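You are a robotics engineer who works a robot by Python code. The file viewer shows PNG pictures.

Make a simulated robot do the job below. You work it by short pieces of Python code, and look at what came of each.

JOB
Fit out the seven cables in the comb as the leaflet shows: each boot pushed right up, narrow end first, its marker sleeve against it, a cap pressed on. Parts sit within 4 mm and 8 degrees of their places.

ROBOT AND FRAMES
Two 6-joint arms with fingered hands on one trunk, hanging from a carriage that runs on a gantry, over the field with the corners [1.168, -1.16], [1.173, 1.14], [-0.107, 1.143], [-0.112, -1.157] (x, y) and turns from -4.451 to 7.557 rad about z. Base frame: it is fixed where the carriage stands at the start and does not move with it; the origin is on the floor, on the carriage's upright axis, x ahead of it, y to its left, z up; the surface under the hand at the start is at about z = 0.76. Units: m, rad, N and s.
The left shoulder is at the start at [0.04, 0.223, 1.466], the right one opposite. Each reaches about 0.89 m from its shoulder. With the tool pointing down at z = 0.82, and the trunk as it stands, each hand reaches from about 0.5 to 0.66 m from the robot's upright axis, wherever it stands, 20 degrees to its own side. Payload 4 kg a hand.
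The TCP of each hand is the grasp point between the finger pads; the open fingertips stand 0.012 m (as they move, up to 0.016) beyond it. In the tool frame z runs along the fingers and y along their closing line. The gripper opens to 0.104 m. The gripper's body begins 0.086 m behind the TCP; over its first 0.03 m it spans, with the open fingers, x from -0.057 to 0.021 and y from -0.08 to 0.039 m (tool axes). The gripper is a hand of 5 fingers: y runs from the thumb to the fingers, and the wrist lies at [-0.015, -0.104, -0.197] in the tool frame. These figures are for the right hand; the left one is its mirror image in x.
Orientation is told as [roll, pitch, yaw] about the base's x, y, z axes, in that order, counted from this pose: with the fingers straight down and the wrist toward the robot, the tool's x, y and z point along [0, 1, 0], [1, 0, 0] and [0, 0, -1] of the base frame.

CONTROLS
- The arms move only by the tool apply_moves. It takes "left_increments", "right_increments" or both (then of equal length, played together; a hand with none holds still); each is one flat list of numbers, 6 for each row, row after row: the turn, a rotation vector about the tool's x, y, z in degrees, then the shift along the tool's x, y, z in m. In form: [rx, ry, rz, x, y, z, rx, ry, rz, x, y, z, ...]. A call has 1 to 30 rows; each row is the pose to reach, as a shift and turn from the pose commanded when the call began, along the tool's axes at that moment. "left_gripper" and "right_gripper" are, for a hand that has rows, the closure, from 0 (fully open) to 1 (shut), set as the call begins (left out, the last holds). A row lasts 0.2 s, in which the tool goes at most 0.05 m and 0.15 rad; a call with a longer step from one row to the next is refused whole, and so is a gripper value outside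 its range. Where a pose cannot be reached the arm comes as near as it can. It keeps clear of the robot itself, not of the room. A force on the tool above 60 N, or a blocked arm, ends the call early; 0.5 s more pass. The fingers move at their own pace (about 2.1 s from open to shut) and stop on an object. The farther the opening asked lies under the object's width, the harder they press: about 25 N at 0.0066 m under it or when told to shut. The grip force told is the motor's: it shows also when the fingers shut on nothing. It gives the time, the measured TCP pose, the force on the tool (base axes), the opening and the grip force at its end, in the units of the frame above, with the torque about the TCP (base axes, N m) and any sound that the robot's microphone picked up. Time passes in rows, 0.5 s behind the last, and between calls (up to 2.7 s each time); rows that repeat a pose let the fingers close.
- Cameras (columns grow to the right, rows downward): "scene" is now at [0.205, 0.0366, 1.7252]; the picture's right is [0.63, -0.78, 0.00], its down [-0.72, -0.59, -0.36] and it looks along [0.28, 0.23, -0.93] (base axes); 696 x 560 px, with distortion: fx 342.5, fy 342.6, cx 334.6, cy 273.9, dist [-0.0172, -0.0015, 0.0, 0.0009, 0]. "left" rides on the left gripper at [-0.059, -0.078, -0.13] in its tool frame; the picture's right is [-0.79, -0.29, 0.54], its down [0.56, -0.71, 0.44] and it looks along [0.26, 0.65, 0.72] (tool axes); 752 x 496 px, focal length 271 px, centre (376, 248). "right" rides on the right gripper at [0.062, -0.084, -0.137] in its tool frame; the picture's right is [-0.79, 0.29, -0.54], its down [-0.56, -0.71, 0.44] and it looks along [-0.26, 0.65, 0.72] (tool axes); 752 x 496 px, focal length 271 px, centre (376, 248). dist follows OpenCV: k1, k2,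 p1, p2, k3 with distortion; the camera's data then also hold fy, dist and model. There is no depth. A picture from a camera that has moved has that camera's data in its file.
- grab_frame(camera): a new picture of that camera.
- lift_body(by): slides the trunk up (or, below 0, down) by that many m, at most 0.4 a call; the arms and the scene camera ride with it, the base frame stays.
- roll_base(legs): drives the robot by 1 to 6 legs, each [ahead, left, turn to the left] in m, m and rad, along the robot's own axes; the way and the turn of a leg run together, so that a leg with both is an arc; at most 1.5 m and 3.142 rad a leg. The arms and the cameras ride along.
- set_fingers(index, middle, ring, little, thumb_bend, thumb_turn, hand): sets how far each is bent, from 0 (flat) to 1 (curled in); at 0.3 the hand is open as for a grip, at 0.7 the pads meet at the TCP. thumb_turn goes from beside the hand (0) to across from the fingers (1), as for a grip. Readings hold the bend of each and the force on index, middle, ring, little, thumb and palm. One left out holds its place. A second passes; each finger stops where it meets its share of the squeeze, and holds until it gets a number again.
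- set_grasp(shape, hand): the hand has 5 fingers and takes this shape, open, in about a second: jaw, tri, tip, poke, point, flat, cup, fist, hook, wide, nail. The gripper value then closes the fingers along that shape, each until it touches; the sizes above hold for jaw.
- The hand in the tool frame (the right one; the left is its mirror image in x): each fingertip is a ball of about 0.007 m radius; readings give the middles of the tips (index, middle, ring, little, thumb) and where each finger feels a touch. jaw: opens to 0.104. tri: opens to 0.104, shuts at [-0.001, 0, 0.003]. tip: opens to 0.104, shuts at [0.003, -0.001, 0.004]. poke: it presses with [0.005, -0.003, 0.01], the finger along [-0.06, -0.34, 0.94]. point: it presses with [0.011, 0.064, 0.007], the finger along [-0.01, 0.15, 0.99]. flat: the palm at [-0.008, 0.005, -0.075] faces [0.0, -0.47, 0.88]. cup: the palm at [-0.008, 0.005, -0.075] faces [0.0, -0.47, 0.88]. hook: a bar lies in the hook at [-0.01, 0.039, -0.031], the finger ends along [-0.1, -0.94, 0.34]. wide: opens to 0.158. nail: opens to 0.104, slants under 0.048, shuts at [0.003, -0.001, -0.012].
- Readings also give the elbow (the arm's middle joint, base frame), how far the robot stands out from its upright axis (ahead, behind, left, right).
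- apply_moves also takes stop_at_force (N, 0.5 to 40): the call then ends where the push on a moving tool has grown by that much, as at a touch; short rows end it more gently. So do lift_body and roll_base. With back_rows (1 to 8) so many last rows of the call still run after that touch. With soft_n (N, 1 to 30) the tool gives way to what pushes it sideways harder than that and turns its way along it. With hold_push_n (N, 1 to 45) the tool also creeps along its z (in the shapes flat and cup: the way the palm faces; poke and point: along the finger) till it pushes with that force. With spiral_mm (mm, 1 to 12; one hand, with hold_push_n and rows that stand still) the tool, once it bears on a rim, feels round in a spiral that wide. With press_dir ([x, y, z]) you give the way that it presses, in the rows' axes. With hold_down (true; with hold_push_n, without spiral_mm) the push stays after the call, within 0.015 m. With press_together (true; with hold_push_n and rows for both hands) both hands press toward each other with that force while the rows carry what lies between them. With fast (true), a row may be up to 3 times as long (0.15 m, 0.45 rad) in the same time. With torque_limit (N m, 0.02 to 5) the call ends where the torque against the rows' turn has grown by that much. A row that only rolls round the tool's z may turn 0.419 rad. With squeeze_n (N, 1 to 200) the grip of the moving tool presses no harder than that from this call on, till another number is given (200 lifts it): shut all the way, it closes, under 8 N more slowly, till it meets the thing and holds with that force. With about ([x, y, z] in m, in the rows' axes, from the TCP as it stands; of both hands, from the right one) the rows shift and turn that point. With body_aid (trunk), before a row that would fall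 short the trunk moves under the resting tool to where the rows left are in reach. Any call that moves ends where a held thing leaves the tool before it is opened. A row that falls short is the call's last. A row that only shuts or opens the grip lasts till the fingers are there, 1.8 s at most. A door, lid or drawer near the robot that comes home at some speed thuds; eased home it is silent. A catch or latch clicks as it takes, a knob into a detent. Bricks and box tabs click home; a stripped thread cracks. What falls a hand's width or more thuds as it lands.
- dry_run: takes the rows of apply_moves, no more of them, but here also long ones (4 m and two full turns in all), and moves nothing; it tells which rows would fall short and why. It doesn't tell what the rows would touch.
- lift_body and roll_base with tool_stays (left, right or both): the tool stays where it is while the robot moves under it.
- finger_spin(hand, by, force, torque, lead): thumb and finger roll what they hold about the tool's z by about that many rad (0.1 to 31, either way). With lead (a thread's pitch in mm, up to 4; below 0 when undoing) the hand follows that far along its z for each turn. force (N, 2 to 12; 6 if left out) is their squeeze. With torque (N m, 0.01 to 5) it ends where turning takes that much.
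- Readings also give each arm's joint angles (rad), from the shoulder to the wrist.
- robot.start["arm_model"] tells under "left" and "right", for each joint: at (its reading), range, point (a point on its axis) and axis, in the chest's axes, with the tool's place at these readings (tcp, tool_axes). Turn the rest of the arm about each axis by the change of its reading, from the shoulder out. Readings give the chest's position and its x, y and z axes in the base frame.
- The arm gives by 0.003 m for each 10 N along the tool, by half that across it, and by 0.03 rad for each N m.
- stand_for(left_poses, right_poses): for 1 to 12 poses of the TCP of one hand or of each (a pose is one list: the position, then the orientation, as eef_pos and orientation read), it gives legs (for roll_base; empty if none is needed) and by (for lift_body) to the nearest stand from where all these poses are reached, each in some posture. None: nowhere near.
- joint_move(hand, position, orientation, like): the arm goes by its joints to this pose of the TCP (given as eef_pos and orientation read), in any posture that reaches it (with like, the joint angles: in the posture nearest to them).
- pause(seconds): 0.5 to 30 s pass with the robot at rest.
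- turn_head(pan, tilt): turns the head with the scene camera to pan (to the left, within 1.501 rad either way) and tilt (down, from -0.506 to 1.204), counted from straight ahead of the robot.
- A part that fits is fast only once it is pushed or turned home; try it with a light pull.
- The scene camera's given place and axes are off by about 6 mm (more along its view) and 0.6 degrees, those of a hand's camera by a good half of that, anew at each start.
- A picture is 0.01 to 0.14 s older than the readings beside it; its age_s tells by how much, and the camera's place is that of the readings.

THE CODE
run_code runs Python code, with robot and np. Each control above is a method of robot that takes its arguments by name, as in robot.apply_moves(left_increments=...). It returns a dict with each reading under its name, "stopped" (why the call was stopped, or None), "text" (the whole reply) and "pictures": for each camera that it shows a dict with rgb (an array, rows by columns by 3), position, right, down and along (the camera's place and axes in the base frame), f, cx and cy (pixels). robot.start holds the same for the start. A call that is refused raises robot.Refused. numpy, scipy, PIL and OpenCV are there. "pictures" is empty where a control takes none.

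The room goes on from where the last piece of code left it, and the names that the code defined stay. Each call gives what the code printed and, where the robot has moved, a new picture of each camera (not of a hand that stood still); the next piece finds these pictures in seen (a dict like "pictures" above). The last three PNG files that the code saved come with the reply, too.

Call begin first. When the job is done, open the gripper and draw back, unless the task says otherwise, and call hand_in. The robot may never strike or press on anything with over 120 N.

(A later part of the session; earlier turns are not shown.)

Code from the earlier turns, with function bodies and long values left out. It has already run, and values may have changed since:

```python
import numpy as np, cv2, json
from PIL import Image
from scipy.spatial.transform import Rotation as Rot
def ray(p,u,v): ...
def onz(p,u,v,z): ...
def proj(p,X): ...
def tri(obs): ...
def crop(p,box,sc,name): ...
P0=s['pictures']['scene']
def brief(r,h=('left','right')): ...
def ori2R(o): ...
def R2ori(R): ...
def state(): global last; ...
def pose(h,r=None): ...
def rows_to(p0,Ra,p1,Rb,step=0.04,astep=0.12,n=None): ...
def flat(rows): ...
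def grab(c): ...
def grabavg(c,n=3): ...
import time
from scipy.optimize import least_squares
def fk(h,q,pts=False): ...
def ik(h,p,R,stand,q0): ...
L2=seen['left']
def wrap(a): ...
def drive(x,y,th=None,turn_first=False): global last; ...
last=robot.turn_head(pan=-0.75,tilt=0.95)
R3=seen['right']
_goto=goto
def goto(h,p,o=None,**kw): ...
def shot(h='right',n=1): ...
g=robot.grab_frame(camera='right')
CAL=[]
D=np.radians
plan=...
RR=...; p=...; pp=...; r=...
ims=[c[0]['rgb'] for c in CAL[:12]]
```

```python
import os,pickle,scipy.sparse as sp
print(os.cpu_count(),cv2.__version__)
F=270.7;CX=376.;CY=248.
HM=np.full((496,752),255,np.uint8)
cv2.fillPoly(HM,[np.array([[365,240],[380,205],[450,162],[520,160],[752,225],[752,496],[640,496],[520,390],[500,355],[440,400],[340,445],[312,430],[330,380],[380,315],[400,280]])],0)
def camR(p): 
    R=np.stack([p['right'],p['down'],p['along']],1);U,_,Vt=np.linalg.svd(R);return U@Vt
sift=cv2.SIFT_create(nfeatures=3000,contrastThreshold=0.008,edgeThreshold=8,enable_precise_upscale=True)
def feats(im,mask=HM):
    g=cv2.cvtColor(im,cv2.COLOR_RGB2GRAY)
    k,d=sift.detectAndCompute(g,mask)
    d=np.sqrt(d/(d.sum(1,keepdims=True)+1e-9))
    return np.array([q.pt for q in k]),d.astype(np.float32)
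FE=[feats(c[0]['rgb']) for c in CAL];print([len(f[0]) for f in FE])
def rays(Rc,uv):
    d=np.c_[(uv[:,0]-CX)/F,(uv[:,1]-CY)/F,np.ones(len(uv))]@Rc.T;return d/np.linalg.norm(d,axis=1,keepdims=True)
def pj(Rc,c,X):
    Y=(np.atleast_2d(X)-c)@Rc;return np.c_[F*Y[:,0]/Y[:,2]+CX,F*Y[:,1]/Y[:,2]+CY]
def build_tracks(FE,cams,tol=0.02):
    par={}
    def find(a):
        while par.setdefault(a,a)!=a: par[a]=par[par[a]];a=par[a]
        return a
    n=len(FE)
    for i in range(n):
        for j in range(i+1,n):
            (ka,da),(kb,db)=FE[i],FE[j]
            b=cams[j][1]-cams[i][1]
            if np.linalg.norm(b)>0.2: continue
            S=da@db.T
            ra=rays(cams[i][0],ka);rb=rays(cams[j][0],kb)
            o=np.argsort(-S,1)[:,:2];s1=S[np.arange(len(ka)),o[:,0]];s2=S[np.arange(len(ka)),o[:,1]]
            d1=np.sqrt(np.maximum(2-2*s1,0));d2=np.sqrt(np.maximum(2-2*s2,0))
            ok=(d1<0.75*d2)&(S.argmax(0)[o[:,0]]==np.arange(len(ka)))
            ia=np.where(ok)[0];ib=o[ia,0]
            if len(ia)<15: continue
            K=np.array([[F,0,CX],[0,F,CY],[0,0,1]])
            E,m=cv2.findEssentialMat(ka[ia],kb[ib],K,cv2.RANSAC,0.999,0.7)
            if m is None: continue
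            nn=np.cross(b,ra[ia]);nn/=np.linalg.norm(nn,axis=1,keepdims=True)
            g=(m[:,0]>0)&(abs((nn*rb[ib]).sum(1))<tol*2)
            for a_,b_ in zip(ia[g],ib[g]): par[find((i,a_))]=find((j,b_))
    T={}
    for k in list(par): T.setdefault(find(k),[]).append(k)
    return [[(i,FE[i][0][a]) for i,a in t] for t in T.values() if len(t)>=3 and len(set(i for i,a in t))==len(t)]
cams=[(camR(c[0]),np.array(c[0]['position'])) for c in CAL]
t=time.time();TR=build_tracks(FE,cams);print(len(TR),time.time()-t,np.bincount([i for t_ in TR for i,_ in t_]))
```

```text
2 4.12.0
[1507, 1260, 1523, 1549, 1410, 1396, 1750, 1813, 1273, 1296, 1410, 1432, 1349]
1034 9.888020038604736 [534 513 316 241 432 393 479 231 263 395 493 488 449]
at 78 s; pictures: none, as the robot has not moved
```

```python
def tri_lin(obs,cams):
    A=np.zeros((3,3));b=np.zeros(3)
    for i,uv in obs:
        d=rays(cams[i][0],np.array([uv]))[0];M=np.eye(3)-np.outer(d,d);A+=M;b+=M@cams[i][1]
    return np.linalg.solve(A+1e-9*np.eye(3),b)
def skew(v): return np.array([[0,-v[2],v[1]],[v[2],0,-v[0]],[-v[1],v[0],0]])
def BA(cams,X,ci,pi,uv,prior,mount=None,fit_mount=True,sp_=0.001,sr=0.003,spx=0.3,iters=15,fixX=None,grp=None):
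    # cams: list (R,c); prior: list of (R,c) readings of camera; true = reading*mount
    n=len(cams);m=len(X);Rs=np.array([c[0] for c in cams]);cs=np.array([c[1] for c in cams]);X=X.copy()
    mR,mt=mount if mount else (np.eye(3),np.zeros(3))
    for it in range(iters):
        Y=np.einsum('nji,nj->ni',Rs[ci],X[pi]-cs[ci])
        e=np.c_[F*Y[:,0]/Y[:,2]+CX,F*Y[:,1]/Y[:,2]+CY]-uv
        en=np.linalg.norm(e,axis=1);k=max(0.4,8*0.5**it)
        w=1/(1+(en/k)**2)/spx**2*(Y[:,2]>0.02)
        Jy=np.zeros((len(Y),2,3));Jy[:,0,0]=Jy[:,1,1]=F/Y[:,2];Jy[:,0,2]=-F*Y[:,0]/Y[:,2]**2;Jy[:,1,2]=-F*Y[:,1]/Y[:,2]**2
        Sk=np.zeros((len(Y),3,3));Sk[:,0,1]=-Y[:,2];Sk[:,0,2]=Y[:,1];Sk[:,1,0]=Y[:,2];Sk[:,1,2]=-Y[:,0];Sk[:,2,0]=-Y[:,1];Sk[:,2,1]=Y[:,0]
        JX=np.einsum('nab,ncb->nac',Jy,Rs[ci]);Jc=np.concatenate([Jy@Sk,-JX],2)
        N=6*n+6
        U=np.zeros((N,N));g=np.zeros(N)
        HU=np.einsum('n,nai,naj->nij',w,Jc,Jc);gu=np.einsum('n,nai,na->ni',w,Jc,e)
        for i in range(n):
            s_=ci==i;U[6*i:6*i+6,6*i:6*i+6]+=HU[s_].sum(0);g[6*i:6*i+6]+=gu[s_].sum(0)
            if prior[i] is None: continue
            Rp,cp=prior[i]
            rr=np.r_[Rot.from_matrix((Rp@mR).T@Rs[i]).as_rotvec()/sr,(cs[i]-cp-Rp@mt)/sp_]
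            J=np.zeros((6,N));J[:3,6*i:6*i+3]=np.eye(3)/sr;J[3:,6*i+3:6*i+6]=np.eye(3)/sp_
            J[:3,-6:-3]=-np.eye(3)/sr;J[3:,-3:]=-Rp/sp_
            U+=J.T@J;g+=J.T@rr
        if fit_mount:
            U[-6:,-6:]+=np.diag([1/0.006**2]*3+[1/0.003**2]*3);g[-6:]+=np.r_[Rot.from_matrix(mR).as_rotvec()/0.006**2,mt/0.003**2]
        else: U[-6:,-6:]+=np.eye(6)*1e18
        V=np.zeros((m,3,3));np.add.at(V,pi,np.einsum('n,nai,naj->nij',w,JX,JX));V+=np.eye(3)*10
        if fixX is not None: V[fixX]+=np.eye(3)*1e14
        gx=np.zeros((m,3));np.add.at(gx,pi,np.einsum('n,nai,na->ni',w,JX,e))
        W=np.zeros((m,N,3));Wb=np.einsum('n,nai,naj->nij',w,Jc,JX)
        for a in range(6): W[pi,6*ci+a]=Wb[:,a]
        Vi=np.linalg.inv(V);WV=W@Vi
        S=U-WV.transpose(1,0,2).reshape(N,-1)@W.transpose(1,0,2).reshape(N,-1).T
        dc=-np.linalg.solve(S,g-np.einsum('mia,ma->i',WV,gx))
        dX=-np.einsum('mab,mb->ma',Vi,gx+np.einsum('mia,i->ma',W,dc))
        X+=dX
        for i in range(n): Rs[i]=Rs[i]@Rot.from_rotvec(dc[6*i:6*i+3]).as_matrix();cs[i]+=dc[6*i+3:6*i+6]
        mR=mR@Rot.from_rotvec(dc[-6:-3]).as_matrix();mt=mt+dc[-3:]
    return [(Rs[i],cs[i]) for i in range(n)],X,en,(mR,mt),np.sqrt(np.diag(np.linalg.inv(S)))
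X=np.array([tri_lin(t_,cams) for t_ in TR])
good=[k for k,t_ in enumerate(TR) if max(np.linalg.norm(pj(*cams[i],X[k])[0]-u) for i,u in t_)<8 and 0.7<X[k][2]<1.1 and np.linalg.norm(X[k]-[.55,.7,.8])<0.8]
TR2=[TR[k] for k in good];X=X[good];print(len(X))
ci=np.array([i for t_ in TR2 for i,_ in t_]);pi=np.array([k for k,t_ in enumerate(TR2) for _ in t_]);uv=np.array([u for t_ in TR2 for _,u in t_])
cams2,X2,en,MOUNT,sd=BA(cams,X,ci,pi,uv,cams)
print(np.median(en),np.percentile(en,90),np.degrees(Rot.from_matrix(MOUNT[0]).as_rotvec()),MOUNT[1],sd[-6:])
for (R_,c_),(Rp,cp),c in zip(cams2,cams,CAL):
    print((c_-cp-Rp@MOUNT[1])*1000,np.degrees(Rot.from_matrix((Rp@MOUNT[0]).T@R_).as_rotvec()),c[2].T@(c_-c[1]))
print(np.histogram(X2[:,2],np.arange(0.75,0.88,0.005)))
```

```text
755
0.16176376228578426 0.6051891324415941 [-0.0938 -0.2632 -0.2705] [-0.0012 -0.0018  0.0013] [0.0027 0.0028 0.0028 0.0015 0.0013 0.0018]
[-0.0212  0.3361  0.4979] [ 0.0217  0.0622 -0.0511] [ 0.0635 -0.0826 -0.1345]
[ 0.1555 -0.0081  0.381 ] [ 0.0248 -0.0019  0.0254] [ 0.0631 -0.083  -0.1349]
[-0.9026  0.9309  0.7047] [ 0.0183 -0.0999  0.0522] [ 0.0634 -0.0827 -0.1347]
[-0.17    0.2463 -1.6219] [-0.048  -0.0758 -0.029 ] [ 0.0639 -0.0831 -0.1354]
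[-0.6412  0.7475  0.6169] [-0.0041  0.0357 -0.0442] [ 0.0632 -0.082  -0.1355]
[-0.6446  0.8889 -0.3697] [ 0.0136 -0.0258 -0.0617] [ 0.0643 -0.0822 -0.135 ]
[-0.3538 -0.8182  1.0076] [-0.0611  0.0567 -0.0645] [ 0.0622 -0.08   -0.1344]
[-0.5339 -0.5586 -1.2179] [-0.0178  0.0249 -0.0916] [ 0.0624 -0.0835 -0.1356]
[ 0.5939  0.0591 -0.4553] [ 0.0016 -0.0751  0.1289] [ 0.0626 -0.0832 -0.1339]
[0.0197 1.1875 0.8239] [0.0067 0.0391 0.0571] [ 0.0631 -0.0828 -0.1342]
[ 0.9957 -1.2264  0.6399] [-0.0161  0.0017 -0.0536] [ 0.0639 -0.0816 -0.1343]
[ 0.937  -0.3104 -0.5402] [ 0.06   -0.0284  0.0362] [ 0.0628 -0.0828 -0.1354]
[ 0.5655 -1.4744 -0.4669] [-0.023   0.0207  0.0282] [ 0.0624 -0.0829 -0.1353]
(array([  3,  97, 236,  29,  15,  23,  10,   8,   6,   7,  16,  16,  38,  32,  25,  38,  21,  13,  14,   8,   6,   1,  68,  11,   4]), array([0.75 , 0.755, 0.76 , 0.765, 0.77 , 0.775, 0.78 , 0.785, 0.79 , 0.795, 0.8  , 0.805, 0.81 , 0.815, 0.82 , 0.825, 0.83 , 0.835, 0.84 , 0.845, 0.85 ,
       0.855, 0.86 , 0.865, 0.87 , 0.875]))
at 78 s; pictures: none, as the robot has not moved
```

```python
from scipy.ndimage import map_coordinates,gaussian_filter1d,gaussian_filter
def samp(ch,uv): return map_coordinates(ch,[uv[...,1],uv[...,0]],order=3,mode='nearest',prefilter=False)
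from scipy.ndimage import spline_filter
def prep(im,kind='R'):
    im=im.astype(np.float32)
    ch=im[...,0] if kind=='R' else im.mean(2) if kind=='Y' else im[...,0]-im[...,1]
    return spline_filter(ch,3)
def sil(cam,A,a,r):
    # silhouette points either side of axis points A (n,3), axis dir a
    v=cam[1]-A;v=v-np.outer(v@a,a);d=np.linalg.norm(v,axis=1,keepdims=True);v=v/d;n=np.cross(a,v)
    r=np.reshape(r,(-1,1));s_=r/d;c_=np.sqrt(1-s_**2)
    return A+r*(s_*v+c_*n),A+r*(s_*v-c_*n)
def inmask(uv,M=HM,b=4):
    u=np.round(uv[:,0]).astype(int);v=np.round(uv[:,1]).astype(int)
    ok=(u>b)&(u<752-b)&(v>b)&(v<496-b);o=np.zeros(len(uv),bool);o[ok]=M[v[ok],u[ok]]>0;return o
def edge_find(ch,uv,nrm,rng,sign=1,thr=8):
    s_=np.arange(-rng,rng+.01,0.1)
    pr=samp(ch,uv[:,None]+s_[None,:,None]*nrm[:,None])
    g=gaussian_filter1d(pr,4,axis=1,order=1)*10
    g=g*sign if sign else abs(g)
    k=g.argmax(1);gm=g.max(1)
    return uv+s_[k][:,None]*nrm,(gm>thr)&(k>2)&(k<len(s_)-3),gm
def cable_obs(ch,cam,tip,a,r,rng,ss=np.arange(0.003,0.09,0.003),M=HM):
    A=tip-np.outer(ss,a);out=[]
    ca=pj(*cam,A)
    for side,S in enumerate(sil(cam,A,a,r)):
        uv=pj(*cam,S);t_=pj(*cam,S+a*1e-3)-uv;n=np.c_[t_[:,1],-t_[:,0]];n/=np.linalg.norm(n,axis=1,keepdims=True)
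        n*=np.sign(((uv-ca)*n).sum(1))[:,None]
        e,ok,gm=edge_find(ch,uv,n,rng,thr=15);ok&=inmask(uv,M)
        out.append((ss[ok],e[ok]))
    return out
def line_dist(cam,uv,P,a):
    d=rays(cam[0],uv);n=np.cross(d,a);n/=np.linalg.norm(n,axis=1,keepdims=True)
    return n@(cam[1]-P)
CH=[prep(c[0]['rgb']) for c in CAL]
def triW(obs): 
    X=tri_lin(obs,cams2);return X,[np.round(pj(*cams2[i],X)[0]-u,1) for i,u in obs]
k=4/3
print(triW([(12,(227,419)),(0,(182*k,325*k)),(1,((795-564)*k,268*k)),(10,((790-564)*k,(1408-1116)*k))]))
print(triW([(12,(366,179)),(0,(259*k,177*k)),(1,((851-564)*k,147*k)),(10,((856-564)*k,(1242-1116)*k))]))
crop(CAL[12][0],(120,300,320,450),7,'a.png')
```

```text
(array([0.5612, 0.5809, 0.8307]), [array([ 0.3, -0.2]), array([-0.2,  0.4]), array([-0. ,  0.2]), array([ 0.1, -0.7])])
(array([0.5515, 0.7892, 0.8519]), [array([-2.4, -6. ]), array([-3. , -0.3]), array([ 0.7, -3.3]), array([4.7, 9.9])])
at 78 s; pictures: a.png
```

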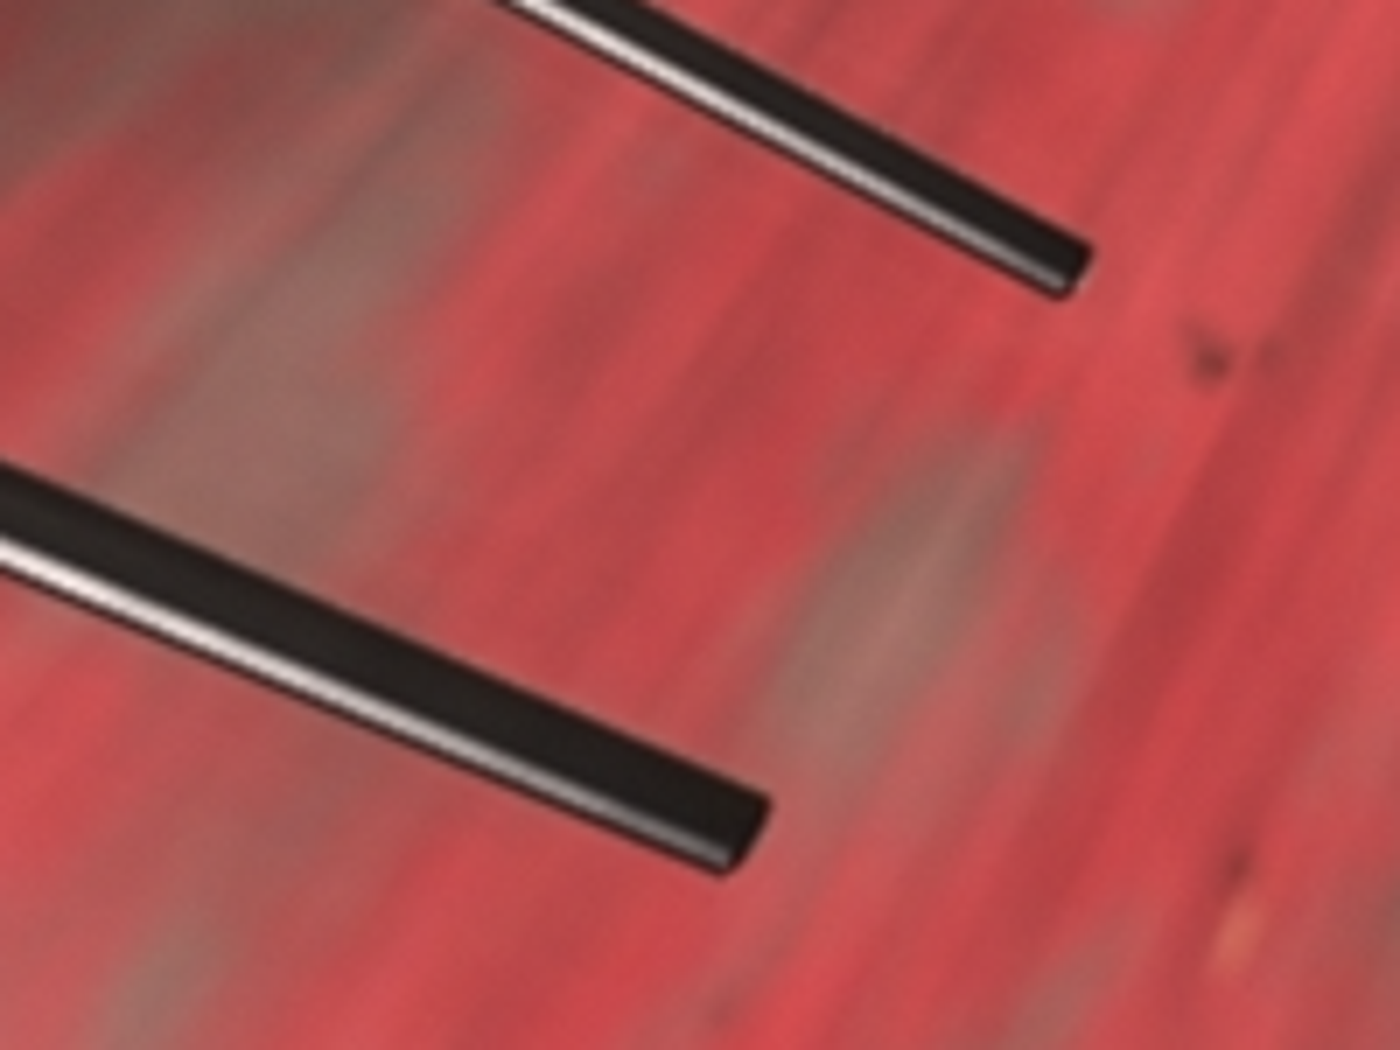

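```python
def adir(yw,pt): return np.array([np.cos(yw)*np.cos(pt),np.sin(yw)*np.cos(pt),np.sin(pt)])
def fit_cable(tip,views,yw=0.,pt=0.,r=0.0025,rngs=(5,3,1.5,1.0),ss=np.arange(0.003,0.09,0.003)):
    tip=np.array(tip,float);x=np.array([tip[1],tip[2],yw,pt,r])
    for rng in rngs:
        O=[(cam,cable_obs(ch,cam,np.r_[tip[0],x[:2]],adir(x[2],x[3]),x[4],rng,ss)) for ch,cam in views]
        def f(x):
            P=np.r_[tip[0],x[:2]];a=adir(x[2],x[3]);o=[]
            for cam,ob in O:
                for side,(s_,e) in enumerate(ob):
                    if len(e): o.append((line_dist(cam,e,P,a)+(1 if side==0 else -1)*x[4]*SG)*F/np.linalg.norm(cam[1]-P))
            return np.concatenate(o)
        so=least_squares(f,x,loss='cauchy',f_scale=0.3 if rng<2 else 1,x_scale=[1e-3,1e-3,1e-2,1e-2,1e-3]);x=so.x
    tip=np.r_[tip[0],x[:2]];a=adir(x[2],x[3])
    # end
    ds=[]
    for ch,cam in views:
        v=cam[1]-tip;vp=v-a*(v@a);vp/=np.linalg.norm(vp)
        E=tip+x[4]*vp*(1 if v@a<0 else -1)
        s_=np.arange(-0.005,0.005,0.00005);uv=pj(*cam,E+np.outer(s_,a))
        if not inmask(uv).all(): continue
        g=gaussian_filter1d(samp(ch,uv),8,order=1);ds.append(s_[g.argmax()])
    tip=tip+a*np.median(ds)
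    return tip,a,x[4],np.median(abs(so.fun)),len(so.fun),np.std(ds)
A_=np.array([[0.55,0.58,0.83]]);S0,S1_=sil(cams2[12],A_,np.array([1.,0,0]),0.0025)
SG=-np.sign(line_dist(cams2[12],pj(*cams2[12],S0),A_[0],np.array([1.,0,0]))[0]);print(SG)
V=list(zip(CH,cams2));CAB=[]
for i in range(7):
    o=fit_cable([0.5612-0.0005*(i-1),0.5809+0.045*(i-1),0.8307],V,yw=0.01)
    CAB.append(o);print(i,o)
def overlay(im,box,sc,items,name=None):
    x0,y0,x1,y1=box
    M=np.array([[sc,0,-x0*sc+sc/2-.5],[0,sc,-y0*sc+sc/2-.5]])
    o=cv2.warpAffine(im,M,(int((x1-x0)*sc),int((y1-y0)*sc)),flags=cv2.INTER_CUBIC)
    for uv,col in items:
        q=np.atleast_2d(uv)*sc+M[:,2]
        for a in q:
            if np.all(np.abs(a)<1e4): cv2.circle(o,(int(a[0]*16),int(a[1]*16)),18,col,-1,cv2.LINE_AA,4)
    if name: Image.fromarray(o).save(name)
    return o
def cabpts(cam,tip,a,r,L=0.12):
    A=tip-np.outer(np.arange(0,L+1e-6,0.005),a);return pj(*cam,np.vstack(sil(cam,A,a,r)))
overlay(CAL[9][0]['rgb'],(0,40,400,420),3,[(cabpts(cams2[9],*c[:3]),(0,255,0)) for c in CAB],'a.png');
```

```text
-1.0
0 (array([0.5614, 0.5356, 0.8299]), array([ 0.9999,  0.0046, -0.0117]), np.float64(0.0018409584229547903), np.float64(0.09085955818580572), 431, np.float64(0.0002610809554642422))
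1 (array([0.5611, 0.5815, 0.8302]), array([ 0.9999,  0.0044, -0.0146]), np.float64(0.0018143349295673139), np.float64(0.14181328734240697), 618, np.float64(0.0002449489742783163))
2 (array([0.5609, 0.6276, 0.8306]), array([ 0.9999,  0.0058, -0.0094]), np.float64(0.0016084324703054863), np.float64(0.15117828436436376), 661, np.float64(0.000187592569741506))
3 (array([0.5605, 0.6726, 0.83  ]), array([ 1.    ,  0.0048, -0.0006]), np.float64(0.002754060974625153), np.float64(0.08579273591776215), 704, np.float64(0.00022973414586816896))
4 (array([0.5604, 0.7167, 0.8293]), array([1.    , 0.0048, 0.0014]), np.float64(0.0006913544049772579), np.float64(0.11713775626252407), 572, np.float64(0.0001346291201783618))
5 (array([0.5601, 0.7626, 0.8295]), array([1.    , 0.0015, 0.0042]), np.float64(0.0007655516425123113), np.float64(0.16198925679142426), 555, np.float64(0.00027537852736430344))
6 (array([0.5598, 0.8106, 0.8303]), array([ 1.    ,  0.0081, -0.004 ]), np.float64(0.002791475988503549), np.float64(0.09724752439125024), 657, np.float64(0.00022812456318101735))
at 78 s; pictures: a.png
```

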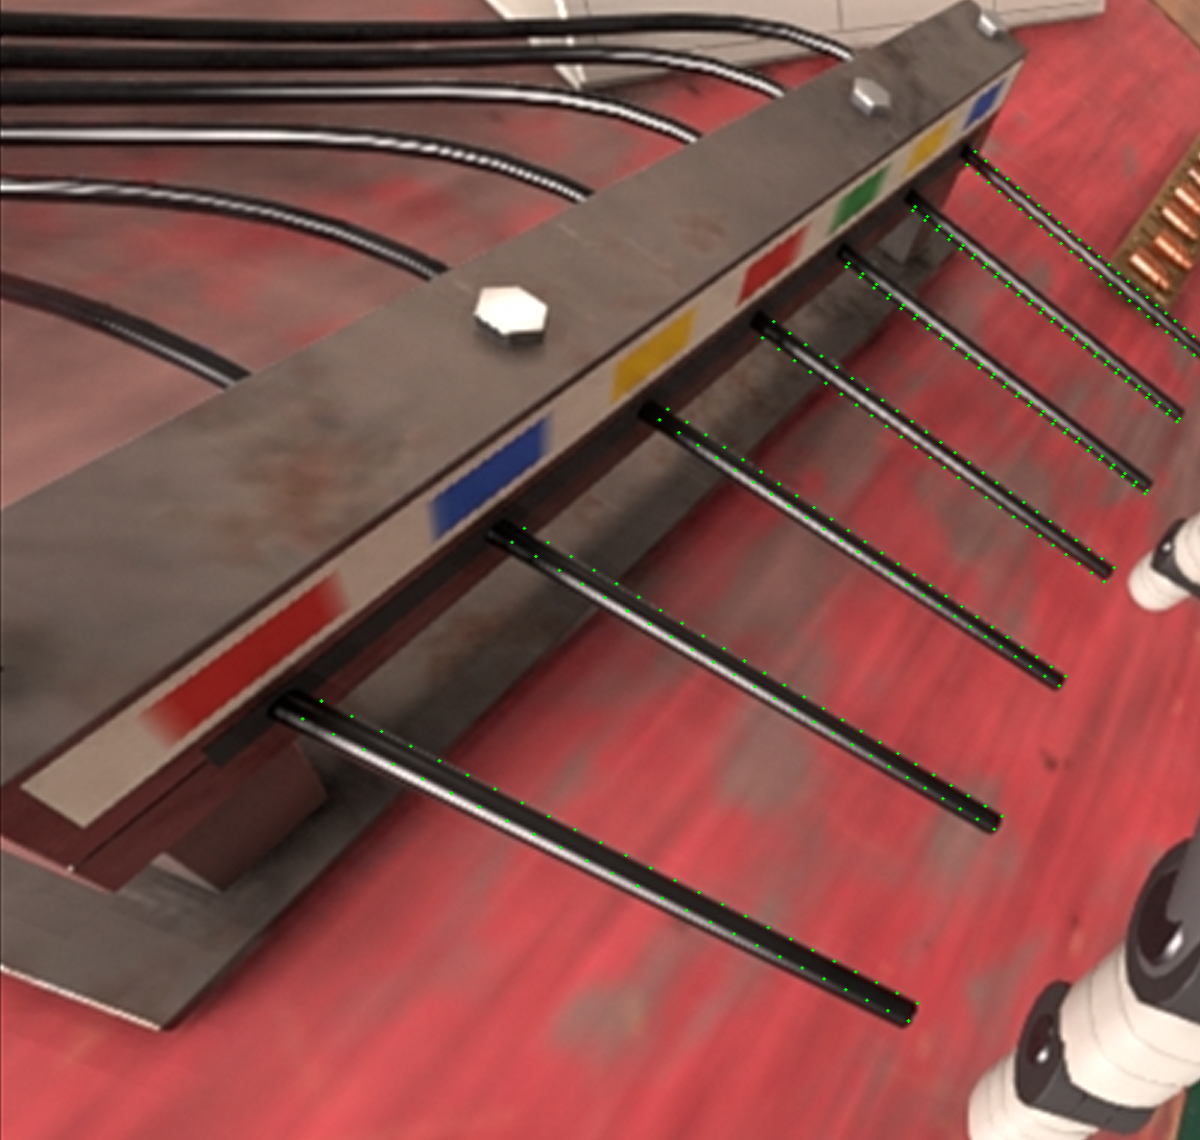

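```python
CHc=[prep(c[0]['rgb'],'C') for c in CAL]
Vc=list(zip(CHc,cams2));CAB=[]
for i in range(7):
    o=fit_cable([0.5612-0.0003*(i-1),0.5809+0.046*(i-1),0.8307],Vc,yw=0.005,rngs=(4,3,2))
    o2=fit_cable(o[0],V,yw=np.arcsin(o[1][1]),pt=np.arcsin(o[1][2]),r=0.0027,rngs=(0.9,0.9))
    CAB.append(o2);print(i,o[:2],round(o[2]*1e3,2),round(o[3],2),'|',o2[:2],round(o2[2]*1e3,2),round(o2[3],2),o2[4])
overlay(CAL[9][0]['rgb'],(0,40,420,420),3,[(cabpts(cams2[9],*c[:3],L=0.13),(0,255,0)) for c in CAB],'a.png');
```

```text
0 (array([0.5613, 0.5347, 0.8297]), array([ 1.   ,  0.004, -0.006])) 2.76 0.08 | (array([0.5611, 0.5347, 0.8297]), array([ 1.    ,  0.0045, -0.0033])) 2.79 0.05 451
1 (array([0.561 , 0.5807, 0.83  ]), array([ 1.   ,  0.004, -0.004])) 2.77 0.09 | (array([0.561 , 0.5806, 0.8299]), array([1.    , 0.0044, 0.0002])) 2.79 0.05 619
2 (array([0.5607, 0.6267, 0.8302]), array([ 1.    ,  0.0031, -0.0007])) 2.71 0.09 | (array([0.5608, 0.6266, 0.8299]), array([ 1.    ,  0.0045, -0.0006])) 2.77 0.05 677
3 (array([0.5606, 0.6727, 0.8302]), array([ 1.    ,  0.0053, -0.0033])) 2.68 0.09 | (array([0.5606, 0.6727, 0.83  ]), array([ 1.    ,  0.005 , -0.0006])) 2.76 0.06 690
4 (array([0.5601, 0.7187, 0.8304]), array([ 1.    ,  0.004 , -0.0011])) 2.67 0.1 | (array([0.5603, 0.7186, 0.8302]), array([1.    , 0.0044, 0.0002])) 2.76 0.07 658
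5 (array([0.5597, 0.7646, 0.8306]), array([1.    , 0.0021, 0.0008])) 2.65 0.09 | (array([0.5602, 0.7645, 0.8304]), array([1.    , 0.003 , 0.0006])) 2.76 0.06 639
6 (array([0.5595, 0.811 , 0.8303]), array([ 1.    ,  0.0071, -0.0042])) 2.62 0.09 | (array([0.5598, 0.8108, 0.8302]), array([ 1.    ,  0.0087, -0.0042])) 2.78 0.07 650
at 78 s; pictures: a.png
```

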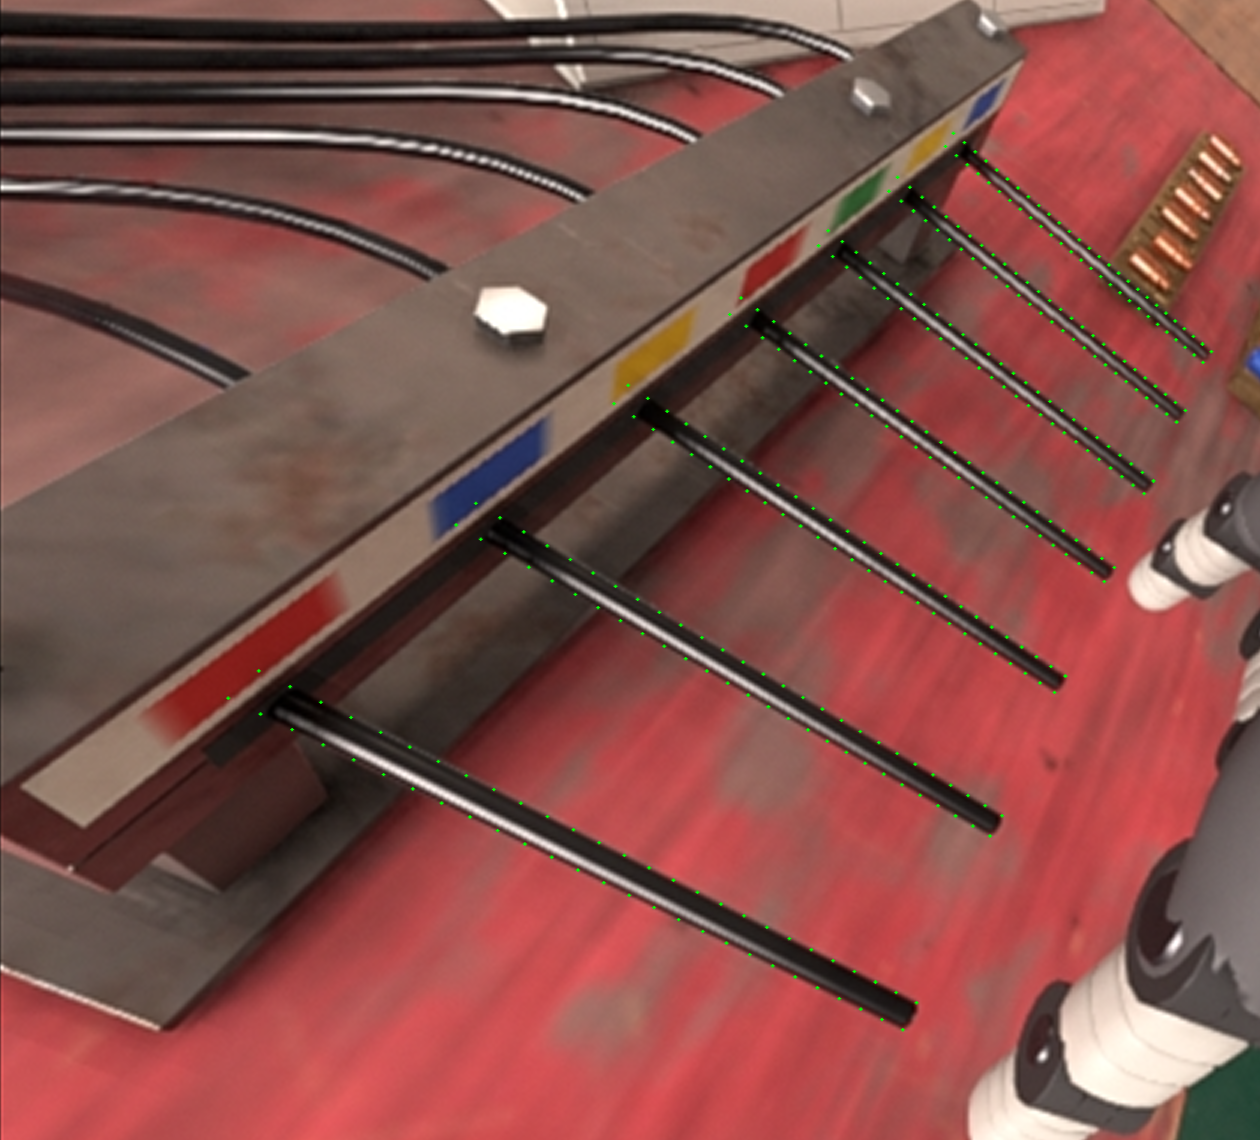

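```python
# nominal camera in the tool frame, corrected by BA
CT=np.mean([c[2].T@(c_-c[1]) for (R_,c_),c in zip(cams2,CAL)],0)
CRm=Rot.from_matrix(np.array([c[2].T@R_ for (R_,c_),c in zip(cams2,CAL)])).mean().as_matrix()
print(CT,CRm)
def cam2tool(cam):
    Rt=cam[0]@CRm.T;return cam[1]-Rt@CT,Rt
def tool2cam(p,Rt): return Rt@CRm,p+Rt@CT
class KF: pass
KFS=[]
for c,fe,cam in zip(CAL,FE,cams2):
    k=KF();k.im=c[0]['rgb'];k.fe=fe;k.cam=cam;k.rep=(c[1],c[2]);k.stand=0;KFS.append(k)
STAND=0
def kfshot():
    state();p=shot();k=KF();k.im=p['rgb'];k.fe=feats(k.im);k.rep=pose('right');k.cam=None;k.stand=STAND;return k
NEW=[]
for p_,o_ in [([0.59,0.52,0.90],[0,0,90]),([0.60,0.46,0.90],[0,0,90]),([0.62,0.46,0.93],[0,0,115])]:
    r=goto('right',p_,D(o_),hold=1);NEW.append(kfshot())
r=goto('right',[0.60,0.62,0.93],D([0,0,90]))
r=drive(0.754,-0.22);STAND=1;brief(r,'right')
for p_,o_ in [([0.60,0.46,0.90],[0,0,90]),([0.60,0.40,0.88],[0,0,90]),([0.62,0.40,0.84],[0,0,90]),([0.62,0.35,0.84],[0,0,90]),([0.62,0.30,0.84],[0,0,90]),([0.62,0.25,0.84],[0,0,90]),([0.58,0.28,0.86],[0,0,70]),([0.57,0.35,0.86],[0,0,70]),([0.64,0.42,0.85],[0,0,125]),([0.64,0.34,0.85],[0,0,125]),([0.62,0.38,0.88],[-15,0,100])]:
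    d=goto('right',p_,D(o_),dry=True)
    if 'every row' not in d['text']: print('skip',p_,o_,d['text'][:200]);continue
    r=goto('right',p_,D(o_),hold=1);NEW.append(kfshot())
ims=[k.im for k in NEW[2:14]]
while len(ims)<12: ims.append(ims[0]*0)
Image.fromarray(np.vstack([np.hstack(ims[i:i+3]) for i in range(0,12,3)])).resize((1692,1488)).save('a.png')
```

```text
[ 0.0631 -0.0825 -0.1349] [[-0.7876 -0.5613 -0.2543]
 [ 0.2948 -0.7056  0.6445]
 [-0.5411  0.4326  0.7211]]
t=86.5 stopped=None base=[0.7493, -0.2247, 2.614] chestz=1.3752
 right: pos=[0.6012, 0.396, 0.93] ori=[-0.005, -0.003, 1.562] F=[0.5, -0.4, 0.8] M=[0.01, 0.04, 0.01] w=0.0989 g=0.3 ff=[0.1, 0.0, 0.0, 0.0, 0.0, 0.1]
at 106 s; pictures: scene, right, left, a.png
```

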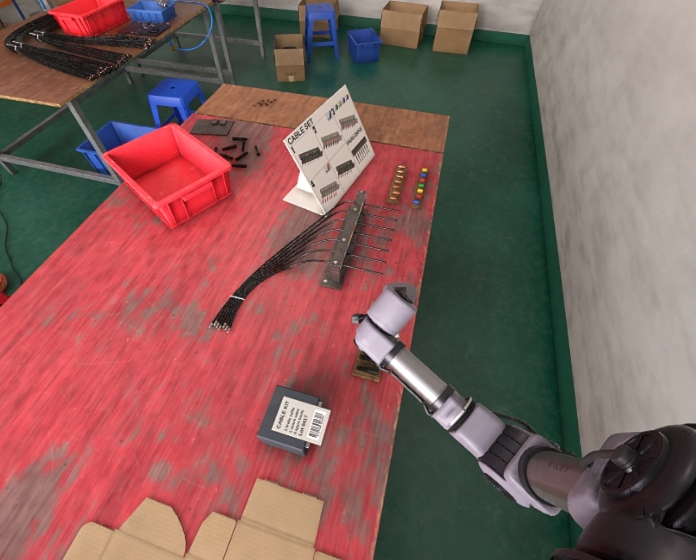

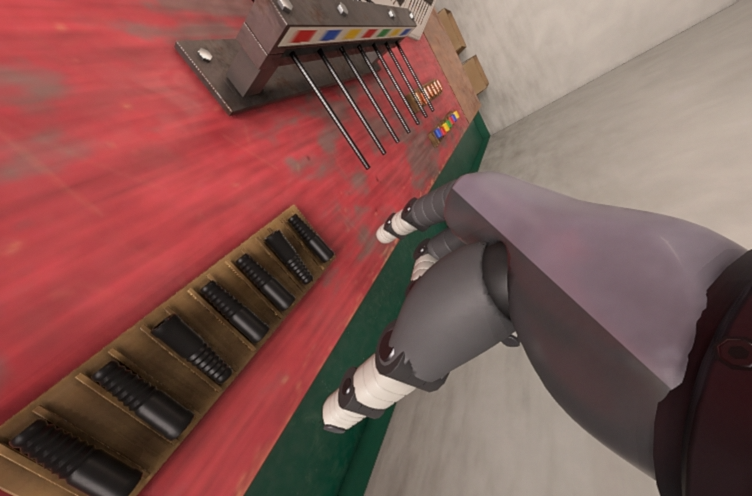

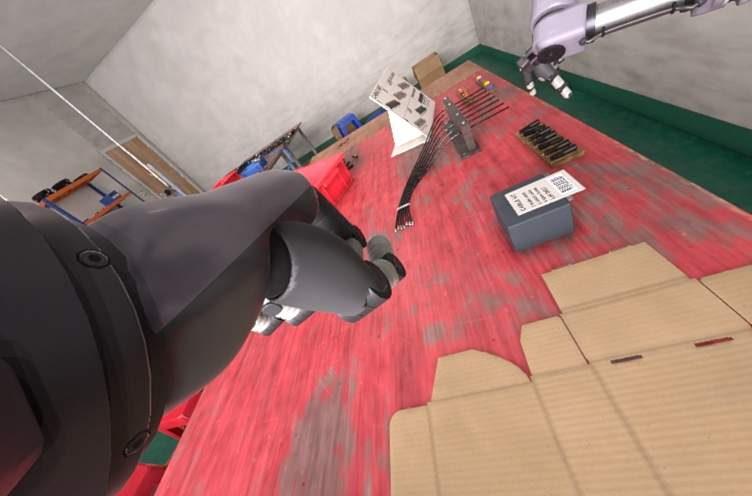

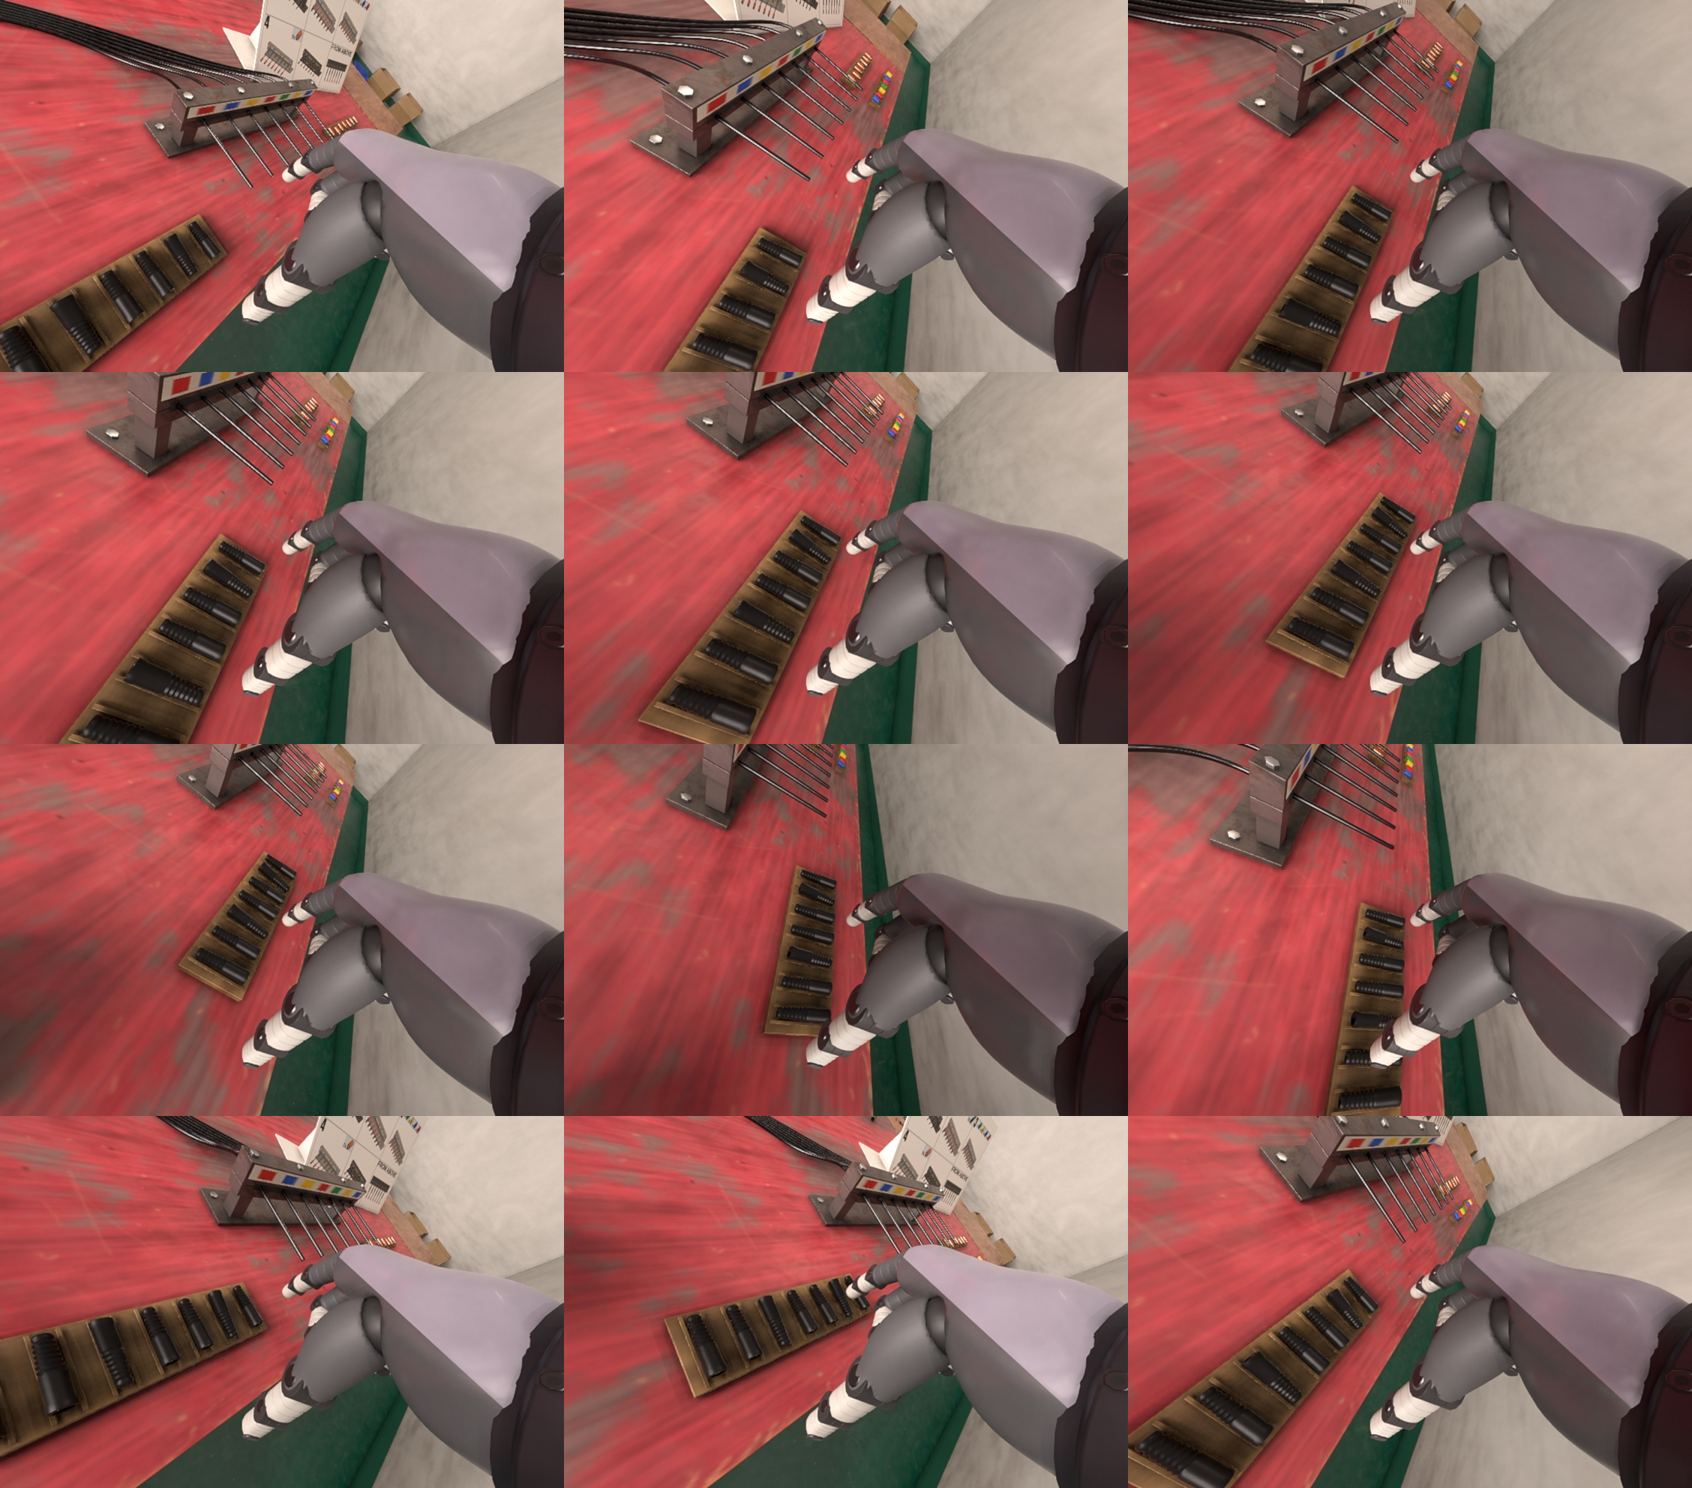

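```python
from scipy.spatial import cKDTree
MAP={}
def setmap(TRk,X,ci,pi,uv,en,kfs):
    ok=en<0.7
    cnt=np.bincount(pi[ok],minlength=len(X))
    ok&=cnt[pi]>=3
    de=[]
    trees=[cKDTree(k.fe[0]) for k in kfs]
    for c_,u in zip(ci[ok],uv[ok]): de.append(kfs[c_].fe[1][trees[c_].query(u)[1]])
    MAP.update(X=X,pi=pi[ok],de=np.array(de),oc=np.array([kfs[c_].cam[1] for c_ in ci[ok]]))
def pnp(X,uv,cam,sp_=0.01,sr=0.02,k0=6,its=12,prior=None):
    R,c=cam[0].copy(),cam[1].copy();Rp,cp=prior or cam
    for it in range(its):
        Y=(X-c)@R;e=np.c_[F*Y[:,0]/Y[:,2]+CX,F*Y[:,1]/Y[:,2]+CY]-uv;en=np.linalg.norm(e,axis=1)
        k=max(0.4,k0*0.6**it);w=1/(1+(en/k)**2)**2/0.3**2
        Jy=np.zeros((len(Y),2,3));Jy[:,0,0]=Jy[:,1,1]=F/Y[:,2];Jy[:,0,2]=-F*Y[:,0]/Y[:,2]**2;Jy[:,1,2]=-F*Y[:,1]/Y[:,2]**2
        Sk=np.zeros((len(Y),3,3));Sk[:,0,1]=-Y[:,2];Sk[:,0,2]=Y[:,1];Sk[:,1,0]=Y[:,2];Sk[:,1,2]=-Y[:,0];Sk[:,2,0]=-Y[:,1];Sk[:,2,1]=Y[:,0]
        J=np.concatenate([Jy@Sk,-Jy@R.T],2)
        P=np.array([1/sr**2]*3+[1/sp_**2]*3)
        H=np.einsum('n,nai,naj->ij',w,J,J)+np.diag(P);g=np.einsum('n,nai,na->i',w,J,e)+P*np.r_[Rot.from_matrix(Rp.T@R).as_rotvec(),c-cp]
        d=-np.linalg.solve(H,g);R=R@Rot.from_rotvec(d[:3]).as_matrix();c=c+d[3:]
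    return (R,c),en,np.sqrt(np.diag(np.linalg.inv(H)))
def localize(fe,cam,rad=30):
    kp,de=fe;cam0=cam
    Xo=MAP['X'][MAP['pi']]
    for rd,k0,th in ((rad,rad/2,0.86),(2.5,1.5,0.80)):
        Y=(Xo-cam[1])@cam[0];uv=pj(*cam,Xo)
        sel=np.where((Y[:,2]>0.05)&(uv[:,0]>-20)&(uv[:,0]<770)&(uv[:,1]>-20)&(uv[:,1]<516)&(np.linalg.norm(MAP['oc']-cam[1],axis=1)<0.2))[0]
        S=MAP['de'][sel]@de.T
        d2=(uv[sel,0,None]-kp[None,:,0])**2+(uv[sel,1,None]-kp[None,:,1])**2
        S[d2>rd*rd]=0
        best=S.argmax(0);sc=S.max(0);ks=np.where(sc>th)[0]
        pid=MAP['pi'][sel[best[ks]]]
        o=np.argsort(-sc[ks]);_,f_=np.unique(pid[o],return_index=True);o=o[f_];ks=ks[o];pid=pid[o]
        if rd>5:
            hi=np.argsort(-sc[ks])[:max(40,len(ks)//2)];ks=ks[hi];pid=pid[hi]
        cam,en,sd=pnp(MAP['X'][pid],kp[ks],cam,k0=k0,its=14 if rd>5 else 6,prior=cam0)
    return cam,int((en<0.7).sum()),sd
setmap(TR2,X2,ci,pi,uv,en,KFS)
for k in NEW:
    g=tool2cam(*k.rep);k.cam,n,sd=localize(k.fe,g)
    p_,R_=cam2tool(k.cam)
    print(k.stand,n,(p_-k.rep[0])*1e3,np.degrees(Rot.from_matrix(R_@k.rep[1].T).as_rotvec()),sd[3:]*1e3)
```

```text
0 193 [ 1.1489  1.3344 -0.6548] [-0.0316  0.0858  0.0123] [0.1131 0.0761 0.1397]
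0 102 [ 0.8337  0.177  -0.4007] [-0.0215  0.1302  0.0227] [0.1988 0.1345 0.2072]
0 105 [1.7051 1.0525 0.3639] [ 0.0305 -0.1937  0.0468] [0.2828 0.1949 0.3768]
1 111 [ 1.6334 -0.3092 -0.51  ] [ 0.0461  0.0123 -0.019 ] [0.1974 0.1354 0.2166]
1 46 [ 1.8027 -0.4089 -1.3189] [-0.0424 -0.0239  0.1225] [0.361  0.2482 0.3079]
1 13 [ 3.9436  0.2964 -0.1379] [-0.0664  0.3835  0.1924] [1.0267 0.4396 0.6214]
1 6 [ 1.7465  1.5768 -0.5779] [-0.2269 -0.3245 -0.0467] [1.3154 0.8169 0.9724]
Traceback (most recent call last):
  File "code22", line 42, in <module>
    g=tool2cam(*k.rep);k.cam,n,sd=localize(k.fe,g)
                                  ~~~~~~~~^^^^^^^^
  File "code22", line 33, in localize
    best=S.argmax(0);sc=S.max(0);ks=np.where(sc>th)[0]
ValueError: attempt to get argmax of an empty sequence
at 106 s; pictures: none, as the robot has not moved
```

```python
def rebuild(kfs,nfix):
    cams=[k.cam for k in kfs]
    TR=build_tracks([k.fe for k in kfs],cams)
    X=np.array([tri_lin(t_,cams) for t_ in TR])
    good=[k for k,t_ in enumerate(TR) if max(np.linalg.norm(pj(*cams[i],X[k])[0]-u) for i,u in t_)<8 and 0.74<X[k][2]<1.1 and 0<X[k][0]<0.7 and -0.2<X[k][1]<1.6]
    TR=[TR[k] for k in good];X=X[good]
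    ci=np.array([i for t_ in TR for i,_ in t_]);pi=np.array([k for k,t_ in enumerate(TR) for _ in t_]);uv=np.array([u for t_ in TR for _,u in t_])
    cams3,X3,en=BA2(cams,X,ci,pi,uv,[(1e-6,1e-6) if i<nfix else (0.003,0.005) for i in range(len(kfs))])
    for k,c in zip(kfs,cams3): k.cam=c
    setmap(TR,X3,ci,pi,uv,en,kfs)
    print(len(X3),np.median(en),np.bincount(ci[en<0.7]))
    return X3
def BA2(cams,X,ci,pi,uv,sig,spx=0.3,iters=12):
    n=len(cams);m=len(X);Rs=np.array([c[0] for c in cams]);cs=np.array([c[1] for c in cams]);X=X.copy();N=6*n
    for it in range(iters):
        Y=np.einsum('nji,nj->ni',Rs[ci],X[pi]-cs[ci])
        e=np.c_[F*Y[:,0]/Y[:,2]+CX,F*Y[:,1]/Y[:,2]+CY]-uv
        en=np.linalg.norm(e,axis=1);k=max(0.4,6*0.5**it)
        w=1/(1+(en/k)**2)/spx**2*(Y[:,2]>0.02)
        Jy=np.zeros((len(Y),2,3));Jy[:,0,0]=Jy[:,1,1]=F/Y[:,2];Jy[:,0,2]=-F*Y[:,0]/Y[:,2]**2;Jy[:,1,2]=-F*Y[:,1]/Y[:,2]**2
        Sk=np.zeros((len(Y),3,3));Sk[:,0,1]=-Y[:,2];Sk[:,0,2]=Y[:,1];Sk[:,1,0]=Y[:,2];Sk[:,1,2]=-Y[:,0];Sk[:,2,0]=-Y[:,1];Sk[:,2,1]=Y[:,0]
        JX=np.einsum('nab,ncb->nac',Jy,Rs[ci]);Jc=np.concatenate([Jy@Sk,-JX],2)
        U=np.zeros((N,N));g=np.zeros(N)
        HU=np.einsum('n,nai,naj->nij',w,Jc,Jc);gu=np.einsum('n,nai,na->ni',w,Jc,e)
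        for i in range(n):
            s_=ci==i;P=np.array([1/sig[i][1]**2]*3+[1/sig[i][0]**2]*3)
            U[6*i:6*i+6,6*i:6*i+6]+=HU[s_].sum(0)+np.diag(P);g[6*i:6*i+6]+=gu[s_].sum(0)+P*np.r_[Rot.from_matrix(cams[i][0].T@Rs[i]).as_rotvec(),cs[i]-cams[i][1]]
        V=np.zeros((m,3,3));np.add.at(V,pi,np.einsum('n,nai,naj->nij',w,JX,JX));V+=np.eye(3)*10
        gx=np.zeros((m,3));np.add.at(gx,pi,np.einsum('n,nai,na->ni',w,JX,e))
        Vi=np.linalg.inv(V);Wb=np.einsum('n,nai,naj->nij',w,Jc,JX);WVb=Wb@Vi[pi]
        rr=(6*ci[:,None,None]+np.arange(6)[None,:,None]+np.zeros((1,1,3),int)).ravel();cc=(3*pi[:,None,None]+np.arange(3)[None,None,:]+np.zeros((1,6,1),int)).ravel()
        W=sp.csr_matrix((Wb.ravel(),(rr,cc)),shape=(N,3*m));WV=sp.csr_matrix((WVb.ravel(),(rr,cc)),shape=(N,3*m))
        S=U-(WV@W.T).toarray()
        dc=-np.linalg.solve(S,g-WV@gx.ravel())
        X+=-np.einsum('mab,mb->ma',Vi,gx+(W.T@dc).reshape(m,3))
        for i in range(n): Rs[i]=Rs[i]@Rot.from_rotvec(dc[6*i:6*i+3]).as_matrix();cs[i]+=dc[6*i+3:6*i+6]
    return [(Rs[i],cs[i]) for i in range(n)],X,en
for k in NEW[5:]: k.cam=tool2cam(k.rep[0]+[0.0017,-0.0003,-0.0007],k.rep[1])
KFS=KFS[:13]+NEW
t=time.time();X3=rebuild(KFS,13);print(time.time()-t)
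for k in NEW:
    p_,R_=cam2tool(k.cam);print(k.stand,(p_-k.rep[0])*1e3,np.degrees(Rot.from_matrix(R_@k.rep[1].T).as_rotvec()))
for lo,hi in((0.1,0.3),(0.3,0.5),(0.5,0.7),(0.7,0.9)):
    s_=(X3[:,1]>lo)&(X3[:,1]<hi)&(abs(X3[:,2]-0.76)<0.004);print(lo,s_.sum(),np.median(X3[s_,2]))
a=overlay(NEW[6].im,(100,330,300,496),5,[]);b=overlay(NEW[11].im,(0,260,200,426),5,[])
Image.fromarray(np.hstack([a,b])).save('a.png')
```

```text
1643 0.19925992936264536 [386 369 271 214 299 295 387 219 312 296 337 335 299 385 381 320 387 318 270 288 223 191 142 146 194 167 278]
37.25310516357422
0 [ 1.1728  1.3679 -0.6653] [-0.0319  0.0771  0.0142]
0 [ 0.8142  0.0424 -0.3845] [-0.02    0.1386  0.0037]
0 [1.5187 0.8167 0.6472] [ 0.035  -0.2317  0.027 ]
1 [ 1.7934 -0.354  -0.4464] [ 0.0326  0.0531 -0.0148]
1 [ 1.7307 -0.387  -1.4492] [-0.0177 -0.0325  0.1137]
1 [ 3.0636  0.7085 -0.4027] [-0.0685  0.0571  0.0082]
1 [ 2.8124  0.5865 -1.6121] [0.0631 0.0704 0.066 ]
1 [ 1.7154  0.4543 -0.5925] [0.0646 0.1015 0.0704]
1 [ 2.1293  1.2128 -2.0542] [0.0793 0.111  0.0702]
1 [ 3.0137 -0.6691 -0.3204] [-0.0223  0.1202 -0.0709]
1 [ 1.6982  0.5557 -0.4717] [0.0719 0.1012 0.0763]
1 [ 1.5047  0.8856 -0.3305] [ 0.0644 -0.0115 -0.0285]
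1 [1.9755 1.3506 0.5732] [ 0.0453  0.0207 -0.0249]
1 [ 0.9776  0.5083 -0.1329] [ 0.1342 -0.1405  0.0009]
0.1 8 0.759659237700083
0.3 230 0.7594067061252949
0.5 189 0.7597791495998789
0.7 106 0.7602845424478127
at 106 s; pictures: a.png
```

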